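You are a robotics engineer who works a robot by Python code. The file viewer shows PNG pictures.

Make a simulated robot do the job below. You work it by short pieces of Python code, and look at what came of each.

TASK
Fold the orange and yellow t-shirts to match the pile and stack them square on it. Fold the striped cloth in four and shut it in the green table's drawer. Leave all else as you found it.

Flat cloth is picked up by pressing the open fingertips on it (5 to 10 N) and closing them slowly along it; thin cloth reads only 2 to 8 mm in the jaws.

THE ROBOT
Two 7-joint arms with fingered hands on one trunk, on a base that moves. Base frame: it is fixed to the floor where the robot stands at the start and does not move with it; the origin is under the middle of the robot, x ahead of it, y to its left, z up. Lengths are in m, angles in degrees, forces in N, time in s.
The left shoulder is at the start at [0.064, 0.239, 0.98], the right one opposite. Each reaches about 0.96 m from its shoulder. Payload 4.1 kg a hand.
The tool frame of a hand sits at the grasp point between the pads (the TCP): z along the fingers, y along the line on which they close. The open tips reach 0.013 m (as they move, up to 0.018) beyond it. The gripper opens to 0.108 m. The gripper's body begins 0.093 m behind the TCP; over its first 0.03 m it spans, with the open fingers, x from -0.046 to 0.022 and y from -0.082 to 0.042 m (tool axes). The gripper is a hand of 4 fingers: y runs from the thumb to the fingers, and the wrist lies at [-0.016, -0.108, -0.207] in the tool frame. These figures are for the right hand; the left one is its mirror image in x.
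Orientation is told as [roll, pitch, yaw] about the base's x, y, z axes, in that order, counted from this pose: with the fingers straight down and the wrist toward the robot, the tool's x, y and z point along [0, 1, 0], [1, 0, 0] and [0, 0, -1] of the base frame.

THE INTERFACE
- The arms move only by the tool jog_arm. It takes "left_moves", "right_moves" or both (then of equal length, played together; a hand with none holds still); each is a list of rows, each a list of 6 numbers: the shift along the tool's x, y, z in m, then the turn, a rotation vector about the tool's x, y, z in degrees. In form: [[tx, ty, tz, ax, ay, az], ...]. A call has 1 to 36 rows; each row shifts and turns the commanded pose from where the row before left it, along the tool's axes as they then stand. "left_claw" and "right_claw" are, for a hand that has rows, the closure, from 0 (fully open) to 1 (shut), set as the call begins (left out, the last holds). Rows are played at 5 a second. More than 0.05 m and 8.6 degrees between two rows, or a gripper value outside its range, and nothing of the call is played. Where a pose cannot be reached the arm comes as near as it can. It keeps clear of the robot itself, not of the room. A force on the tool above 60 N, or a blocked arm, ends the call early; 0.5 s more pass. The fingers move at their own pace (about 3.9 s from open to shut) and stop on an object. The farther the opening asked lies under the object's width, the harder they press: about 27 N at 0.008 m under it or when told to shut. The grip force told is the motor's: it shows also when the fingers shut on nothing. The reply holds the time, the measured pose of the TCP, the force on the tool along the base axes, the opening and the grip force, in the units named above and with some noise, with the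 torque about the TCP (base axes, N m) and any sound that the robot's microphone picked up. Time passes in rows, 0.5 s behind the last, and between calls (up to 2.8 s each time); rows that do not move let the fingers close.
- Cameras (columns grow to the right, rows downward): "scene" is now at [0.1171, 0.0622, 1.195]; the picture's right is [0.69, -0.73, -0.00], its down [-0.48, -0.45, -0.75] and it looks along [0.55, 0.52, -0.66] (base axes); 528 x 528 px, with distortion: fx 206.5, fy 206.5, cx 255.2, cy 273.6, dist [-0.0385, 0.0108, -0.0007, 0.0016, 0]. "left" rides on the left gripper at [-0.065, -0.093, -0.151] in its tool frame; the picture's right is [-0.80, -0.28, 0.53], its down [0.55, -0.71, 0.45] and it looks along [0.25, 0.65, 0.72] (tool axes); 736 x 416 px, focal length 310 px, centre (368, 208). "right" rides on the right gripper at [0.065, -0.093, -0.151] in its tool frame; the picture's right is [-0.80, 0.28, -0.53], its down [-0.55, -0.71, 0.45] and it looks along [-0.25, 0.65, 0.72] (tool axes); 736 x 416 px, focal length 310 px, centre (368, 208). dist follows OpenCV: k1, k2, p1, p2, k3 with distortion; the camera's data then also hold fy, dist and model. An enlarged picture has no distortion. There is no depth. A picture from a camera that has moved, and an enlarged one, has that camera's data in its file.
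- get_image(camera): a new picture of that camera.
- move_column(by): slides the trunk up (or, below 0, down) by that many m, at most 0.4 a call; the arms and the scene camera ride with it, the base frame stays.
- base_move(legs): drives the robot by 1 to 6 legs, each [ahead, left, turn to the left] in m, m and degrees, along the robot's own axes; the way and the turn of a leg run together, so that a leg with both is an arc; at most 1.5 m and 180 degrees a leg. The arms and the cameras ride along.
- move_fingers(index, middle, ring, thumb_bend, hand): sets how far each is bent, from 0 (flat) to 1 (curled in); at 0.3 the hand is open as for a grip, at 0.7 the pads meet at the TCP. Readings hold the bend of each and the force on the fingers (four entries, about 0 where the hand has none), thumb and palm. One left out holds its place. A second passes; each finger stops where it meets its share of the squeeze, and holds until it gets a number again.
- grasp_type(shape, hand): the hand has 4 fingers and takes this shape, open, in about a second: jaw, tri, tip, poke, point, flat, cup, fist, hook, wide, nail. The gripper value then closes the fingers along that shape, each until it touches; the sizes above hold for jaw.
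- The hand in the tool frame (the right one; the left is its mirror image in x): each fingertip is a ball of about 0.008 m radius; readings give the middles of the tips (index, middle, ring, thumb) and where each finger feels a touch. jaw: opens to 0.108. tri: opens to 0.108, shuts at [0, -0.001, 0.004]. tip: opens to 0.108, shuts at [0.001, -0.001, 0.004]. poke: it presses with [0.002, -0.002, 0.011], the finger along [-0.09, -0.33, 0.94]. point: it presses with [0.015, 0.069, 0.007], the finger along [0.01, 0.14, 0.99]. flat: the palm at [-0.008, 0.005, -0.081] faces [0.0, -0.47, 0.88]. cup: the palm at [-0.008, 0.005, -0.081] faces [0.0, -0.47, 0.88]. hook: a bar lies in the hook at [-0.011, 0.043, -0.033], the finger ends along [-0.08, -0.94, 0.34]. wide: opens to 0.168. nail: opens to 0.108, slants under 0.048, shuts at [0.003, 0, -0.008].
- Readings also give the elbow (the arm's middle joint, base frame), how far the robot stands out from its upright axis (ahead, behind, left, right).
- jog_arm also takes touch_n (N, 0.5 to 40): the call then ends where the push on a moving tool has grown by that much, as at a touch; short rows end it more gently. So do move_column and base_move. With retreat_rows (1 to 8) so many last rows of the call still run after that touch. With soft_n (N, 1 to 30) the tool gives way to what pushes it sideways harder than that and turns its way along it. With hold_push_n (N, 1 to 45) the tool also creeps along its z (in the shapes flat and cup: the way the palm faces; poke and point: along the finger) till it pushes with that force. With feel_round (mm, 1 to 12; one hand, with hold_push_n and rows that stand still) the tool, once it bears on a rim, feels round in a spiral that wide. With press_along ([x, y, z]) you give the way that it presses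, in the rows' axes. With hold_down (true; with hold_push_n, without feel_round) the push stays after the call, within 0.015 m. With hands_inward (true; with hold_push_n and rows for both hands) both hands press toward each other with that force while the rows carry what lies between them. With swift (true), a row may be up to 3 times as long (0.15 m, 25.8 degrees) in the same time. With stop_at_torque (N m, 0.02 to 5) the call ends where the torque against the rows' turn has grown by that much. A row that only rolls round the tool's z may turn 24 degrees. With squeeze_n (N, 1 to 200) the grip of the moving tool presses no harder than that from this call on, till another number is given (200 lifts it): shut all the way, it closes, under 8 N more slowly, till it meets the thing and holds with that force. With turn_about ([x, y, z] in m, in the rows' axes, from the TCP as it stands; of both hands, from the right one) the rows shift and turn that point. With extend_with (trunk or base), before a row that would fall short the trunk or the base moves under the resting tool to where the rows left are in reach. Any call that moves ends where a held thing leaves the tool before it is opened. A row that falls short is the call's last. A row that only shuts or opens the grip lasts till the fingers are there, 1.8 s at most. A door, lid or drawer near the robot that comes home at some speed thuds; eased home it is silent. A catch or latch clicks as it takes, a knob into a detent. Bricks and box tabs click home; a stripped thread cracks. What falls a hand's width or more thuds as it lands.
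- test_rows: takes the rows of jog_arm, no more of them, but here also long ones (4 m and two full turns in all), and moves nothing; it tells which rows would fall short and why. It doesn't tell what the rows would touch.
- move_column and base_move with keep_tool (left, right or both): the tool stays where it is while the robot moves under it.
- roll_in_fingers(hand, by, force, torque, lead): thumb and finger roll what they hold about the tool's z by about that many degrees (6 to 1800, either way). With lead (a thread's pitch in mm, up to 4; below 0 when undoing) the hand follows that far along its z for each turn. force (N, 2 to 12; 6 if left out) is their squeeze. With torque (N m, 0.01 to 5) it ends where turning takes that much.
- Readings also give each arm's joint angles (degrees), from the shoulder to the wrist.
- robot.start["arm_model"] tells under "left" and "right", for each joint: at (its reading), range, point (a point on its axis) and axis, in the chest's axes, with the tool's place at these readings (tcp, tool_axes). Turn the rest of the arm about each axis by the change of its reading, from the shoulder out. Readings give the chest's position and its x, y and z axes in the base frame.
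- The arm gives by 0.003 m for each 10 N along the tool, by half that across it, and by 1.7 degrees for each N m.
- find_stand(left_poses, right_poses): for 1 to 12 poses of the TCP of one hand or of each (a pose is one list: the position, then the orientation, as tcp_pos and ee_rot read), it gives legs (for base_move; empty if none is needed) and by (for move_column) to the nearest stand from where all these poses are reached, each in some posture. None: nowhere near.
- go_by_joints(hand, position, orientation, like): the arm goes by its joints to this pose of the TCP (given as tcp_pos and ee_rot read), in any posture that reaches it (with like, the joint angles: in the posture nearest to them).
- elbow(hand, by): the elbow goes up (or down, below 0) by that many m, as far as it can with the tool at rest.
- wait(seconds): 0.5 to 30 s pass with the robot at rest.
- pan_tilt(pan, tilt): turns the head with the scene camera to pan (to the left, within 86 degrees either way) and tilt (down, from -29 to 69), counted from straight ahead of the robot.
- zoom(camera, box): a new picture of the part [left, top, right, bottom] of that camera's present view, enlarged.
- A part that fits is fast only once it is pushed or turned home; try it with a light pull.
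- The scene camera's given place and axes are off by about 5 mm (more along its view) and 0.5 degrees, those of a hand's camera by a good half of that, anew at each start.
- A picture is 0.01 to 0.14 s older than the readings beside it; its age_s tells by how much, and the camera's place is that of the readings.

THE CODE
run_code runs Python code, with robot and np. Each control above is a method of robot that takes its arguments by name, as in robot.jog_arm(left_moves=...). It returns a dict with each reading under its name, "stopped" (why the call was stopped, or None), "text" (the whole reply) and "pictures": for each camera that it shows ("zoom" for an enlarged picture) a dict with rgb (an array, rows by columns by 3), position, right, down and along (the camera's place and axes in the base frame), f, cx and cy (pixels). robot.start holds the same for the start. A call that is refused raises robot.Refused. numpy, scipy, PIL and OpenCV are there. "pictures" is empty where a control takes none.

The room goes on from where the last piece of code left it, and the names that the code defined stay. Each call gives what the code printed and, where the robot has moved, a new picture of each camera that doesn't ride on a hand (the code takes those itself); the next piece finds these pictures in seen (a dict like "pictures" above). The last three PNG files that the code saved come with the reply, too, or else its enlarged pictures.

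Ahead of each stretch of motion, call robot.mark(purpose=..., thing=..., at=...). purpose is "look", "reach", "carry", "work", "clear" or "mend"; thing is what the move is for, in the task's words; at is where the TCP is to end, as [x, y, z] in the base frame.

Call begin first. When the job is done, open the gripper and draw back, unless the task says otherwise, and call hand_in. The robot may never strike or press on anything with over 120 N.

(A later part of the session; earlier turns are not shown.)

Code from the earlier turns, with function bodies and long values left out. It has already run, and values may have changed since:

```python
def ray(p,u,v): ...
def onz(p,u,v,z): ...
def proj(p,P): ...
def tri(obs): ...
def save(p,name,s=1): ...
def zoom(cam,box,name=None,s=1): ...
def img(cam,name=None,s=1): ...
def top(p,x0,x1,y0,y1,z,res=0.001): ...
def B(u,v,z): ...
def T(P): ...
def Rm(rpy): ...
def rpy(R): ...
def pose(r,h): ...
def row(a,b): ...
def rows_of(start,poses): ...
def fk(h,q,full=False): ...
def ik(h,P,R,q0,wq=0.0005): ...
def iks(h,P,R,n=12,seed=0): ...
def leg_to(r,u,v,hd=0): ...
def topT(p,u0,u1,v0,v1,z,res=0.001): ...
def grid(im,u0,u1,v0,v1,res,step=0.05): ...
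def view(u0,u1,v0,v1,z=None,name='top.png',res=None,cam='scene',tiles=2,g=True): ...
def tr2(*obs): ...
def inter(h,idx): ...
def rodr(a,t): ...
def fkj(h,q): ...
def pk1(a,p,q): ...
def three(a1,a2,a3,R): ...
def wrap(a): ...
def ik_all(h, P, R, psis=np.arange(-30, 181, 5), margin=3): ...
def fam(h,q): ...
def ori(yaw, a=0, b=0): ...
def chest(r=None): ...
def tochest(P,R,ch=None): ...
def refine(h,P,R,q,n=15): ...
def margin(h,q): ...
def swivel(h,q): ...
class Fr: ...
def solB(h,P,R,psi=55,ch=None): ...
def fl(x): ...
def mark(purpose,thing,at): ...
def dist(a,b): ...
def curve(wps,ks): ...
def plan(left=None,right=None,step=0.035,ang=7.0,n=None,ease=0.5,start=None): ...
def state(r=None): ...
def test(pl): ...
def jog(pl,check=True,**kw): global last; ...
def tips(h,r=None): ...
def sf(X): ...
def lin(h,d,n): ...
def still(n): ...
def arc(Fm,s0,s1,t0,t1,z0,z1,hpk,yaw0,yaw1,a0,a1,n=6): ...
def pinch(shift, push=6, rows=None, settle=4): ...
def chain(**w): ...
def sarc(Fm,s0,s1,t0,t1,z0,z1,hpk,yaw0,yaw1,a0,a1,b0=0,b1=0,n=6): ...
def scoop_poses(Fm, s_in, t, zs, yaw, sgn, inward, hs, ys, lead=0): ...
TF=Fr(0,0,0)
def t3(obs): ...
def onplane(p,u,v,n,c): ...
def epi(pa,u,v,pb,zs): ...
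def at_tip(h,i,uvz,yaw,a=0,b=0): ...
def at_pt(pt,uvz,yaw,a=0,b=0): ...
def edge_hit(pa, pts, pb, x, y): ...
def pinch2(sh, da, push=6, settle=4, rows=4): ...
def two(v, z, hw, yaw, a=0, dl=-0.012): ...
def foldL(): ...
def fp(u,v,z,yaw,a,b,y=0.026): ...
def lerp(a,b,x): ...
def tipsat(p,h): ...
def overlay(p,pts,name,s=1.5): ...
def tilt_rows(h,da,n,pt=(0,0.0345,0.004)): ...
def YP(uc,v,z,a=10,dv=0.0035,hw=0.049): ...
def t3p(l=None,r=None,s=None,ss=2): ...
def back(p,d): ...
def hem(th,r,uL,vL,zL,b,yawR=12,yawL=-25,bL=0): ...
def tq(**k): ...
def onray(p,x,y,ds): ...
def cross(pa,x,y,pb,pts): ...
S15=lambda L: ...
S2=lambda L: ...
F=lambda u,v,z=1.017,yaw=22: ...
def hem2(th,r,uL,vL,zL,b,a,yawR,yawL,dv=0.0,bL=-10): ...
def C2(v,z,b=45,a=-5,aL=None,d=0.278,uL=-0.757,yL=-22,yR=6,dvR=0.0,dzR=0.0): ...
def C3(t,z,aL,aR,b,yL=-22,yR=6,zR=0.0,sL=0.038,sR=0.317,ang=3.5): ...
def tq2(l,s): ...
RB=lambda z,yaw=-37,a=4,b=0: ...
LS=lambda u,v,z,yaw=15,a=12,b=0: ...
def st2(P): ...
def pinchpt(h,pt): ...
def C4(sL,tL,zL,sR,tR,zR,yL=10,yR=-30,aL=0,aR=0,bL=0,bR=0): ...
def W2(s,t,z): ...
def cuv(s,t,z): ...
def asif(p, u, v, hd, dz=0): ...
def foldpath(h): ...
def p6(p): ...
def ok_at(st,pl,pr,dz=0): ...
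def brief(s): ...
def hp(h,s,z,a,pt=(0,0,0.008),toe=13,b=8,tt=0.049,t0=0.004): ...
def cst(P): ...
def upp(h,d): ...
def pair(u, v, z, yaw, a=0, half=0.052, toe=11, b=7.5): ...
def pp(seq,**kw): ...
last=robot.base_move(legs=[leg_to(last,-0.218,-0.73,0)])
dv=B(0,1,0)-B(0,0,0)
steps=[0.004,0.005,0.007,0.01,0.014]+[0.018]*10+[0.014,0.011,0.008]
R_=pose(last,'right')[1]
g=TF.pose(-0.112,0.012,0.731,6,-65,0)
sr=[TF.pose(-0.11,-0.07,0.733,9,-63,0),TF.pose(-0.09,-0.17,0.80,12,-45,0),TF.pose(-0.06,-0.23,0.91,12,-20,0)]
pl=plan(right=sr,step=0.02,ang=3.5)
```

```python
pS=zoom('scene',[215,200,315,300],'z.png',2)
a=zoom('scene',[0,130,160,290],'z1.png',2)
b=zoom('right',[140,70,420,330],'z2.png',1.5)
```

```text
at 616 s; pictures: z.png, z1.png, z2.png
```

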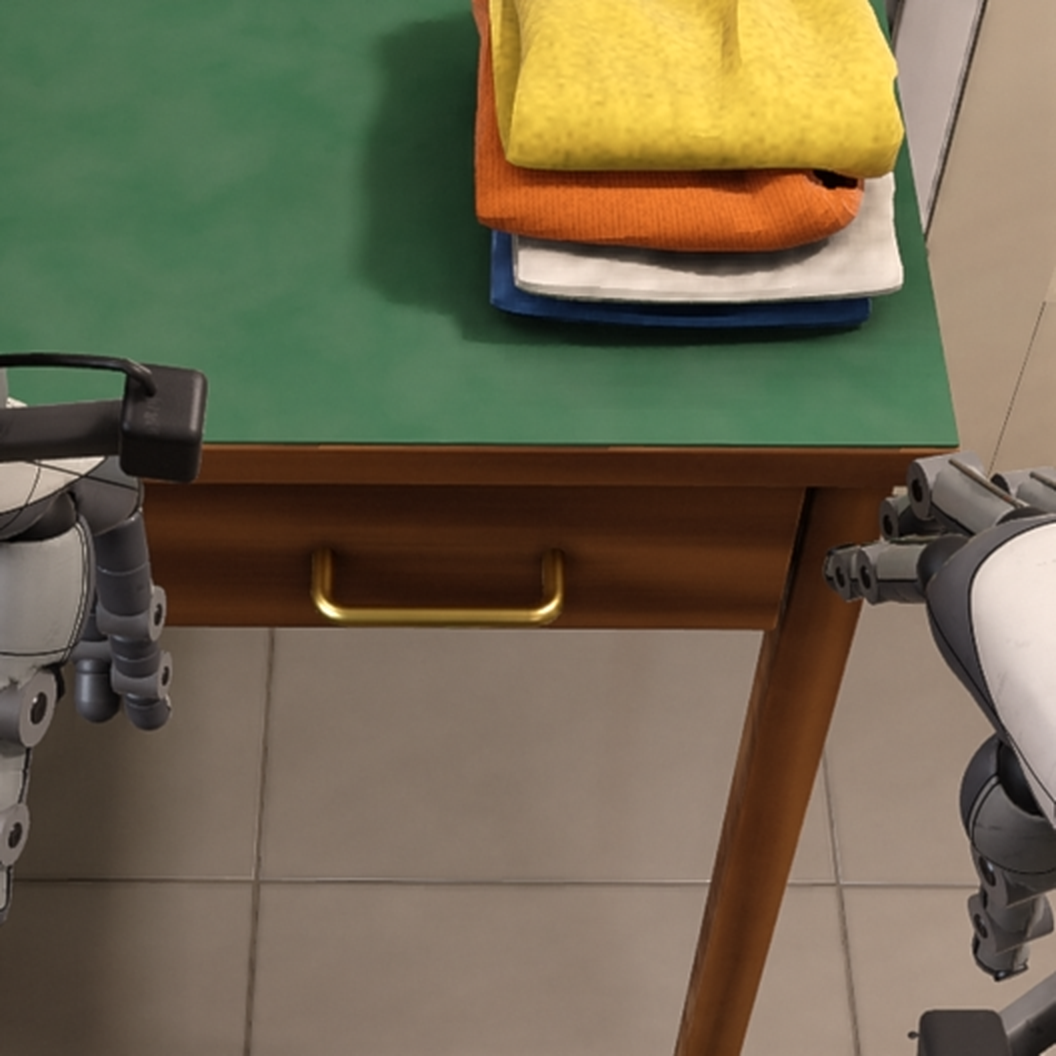

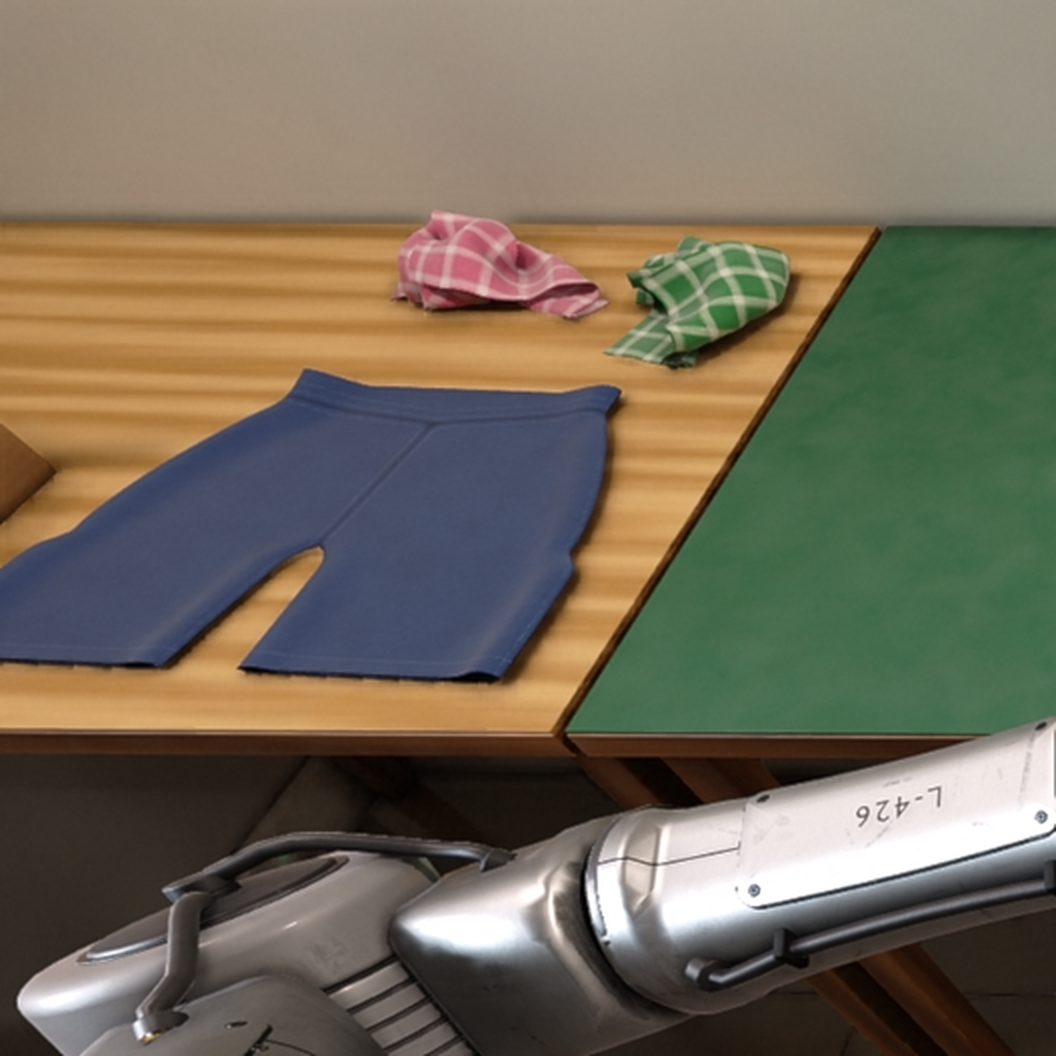

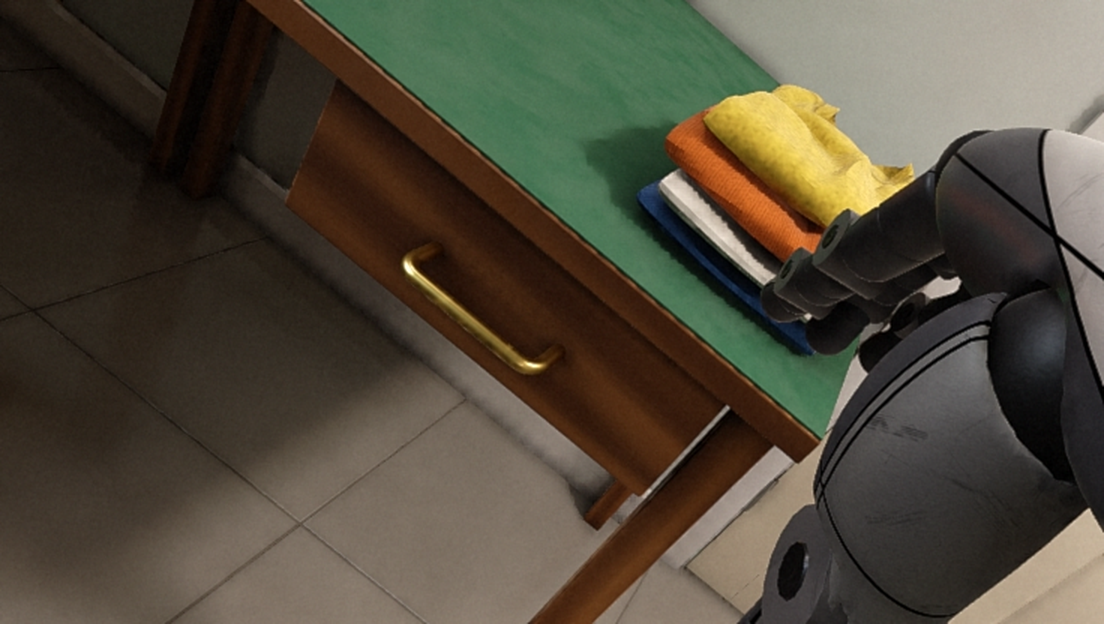

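Request:
hand_in()

```text
Handed in.
```

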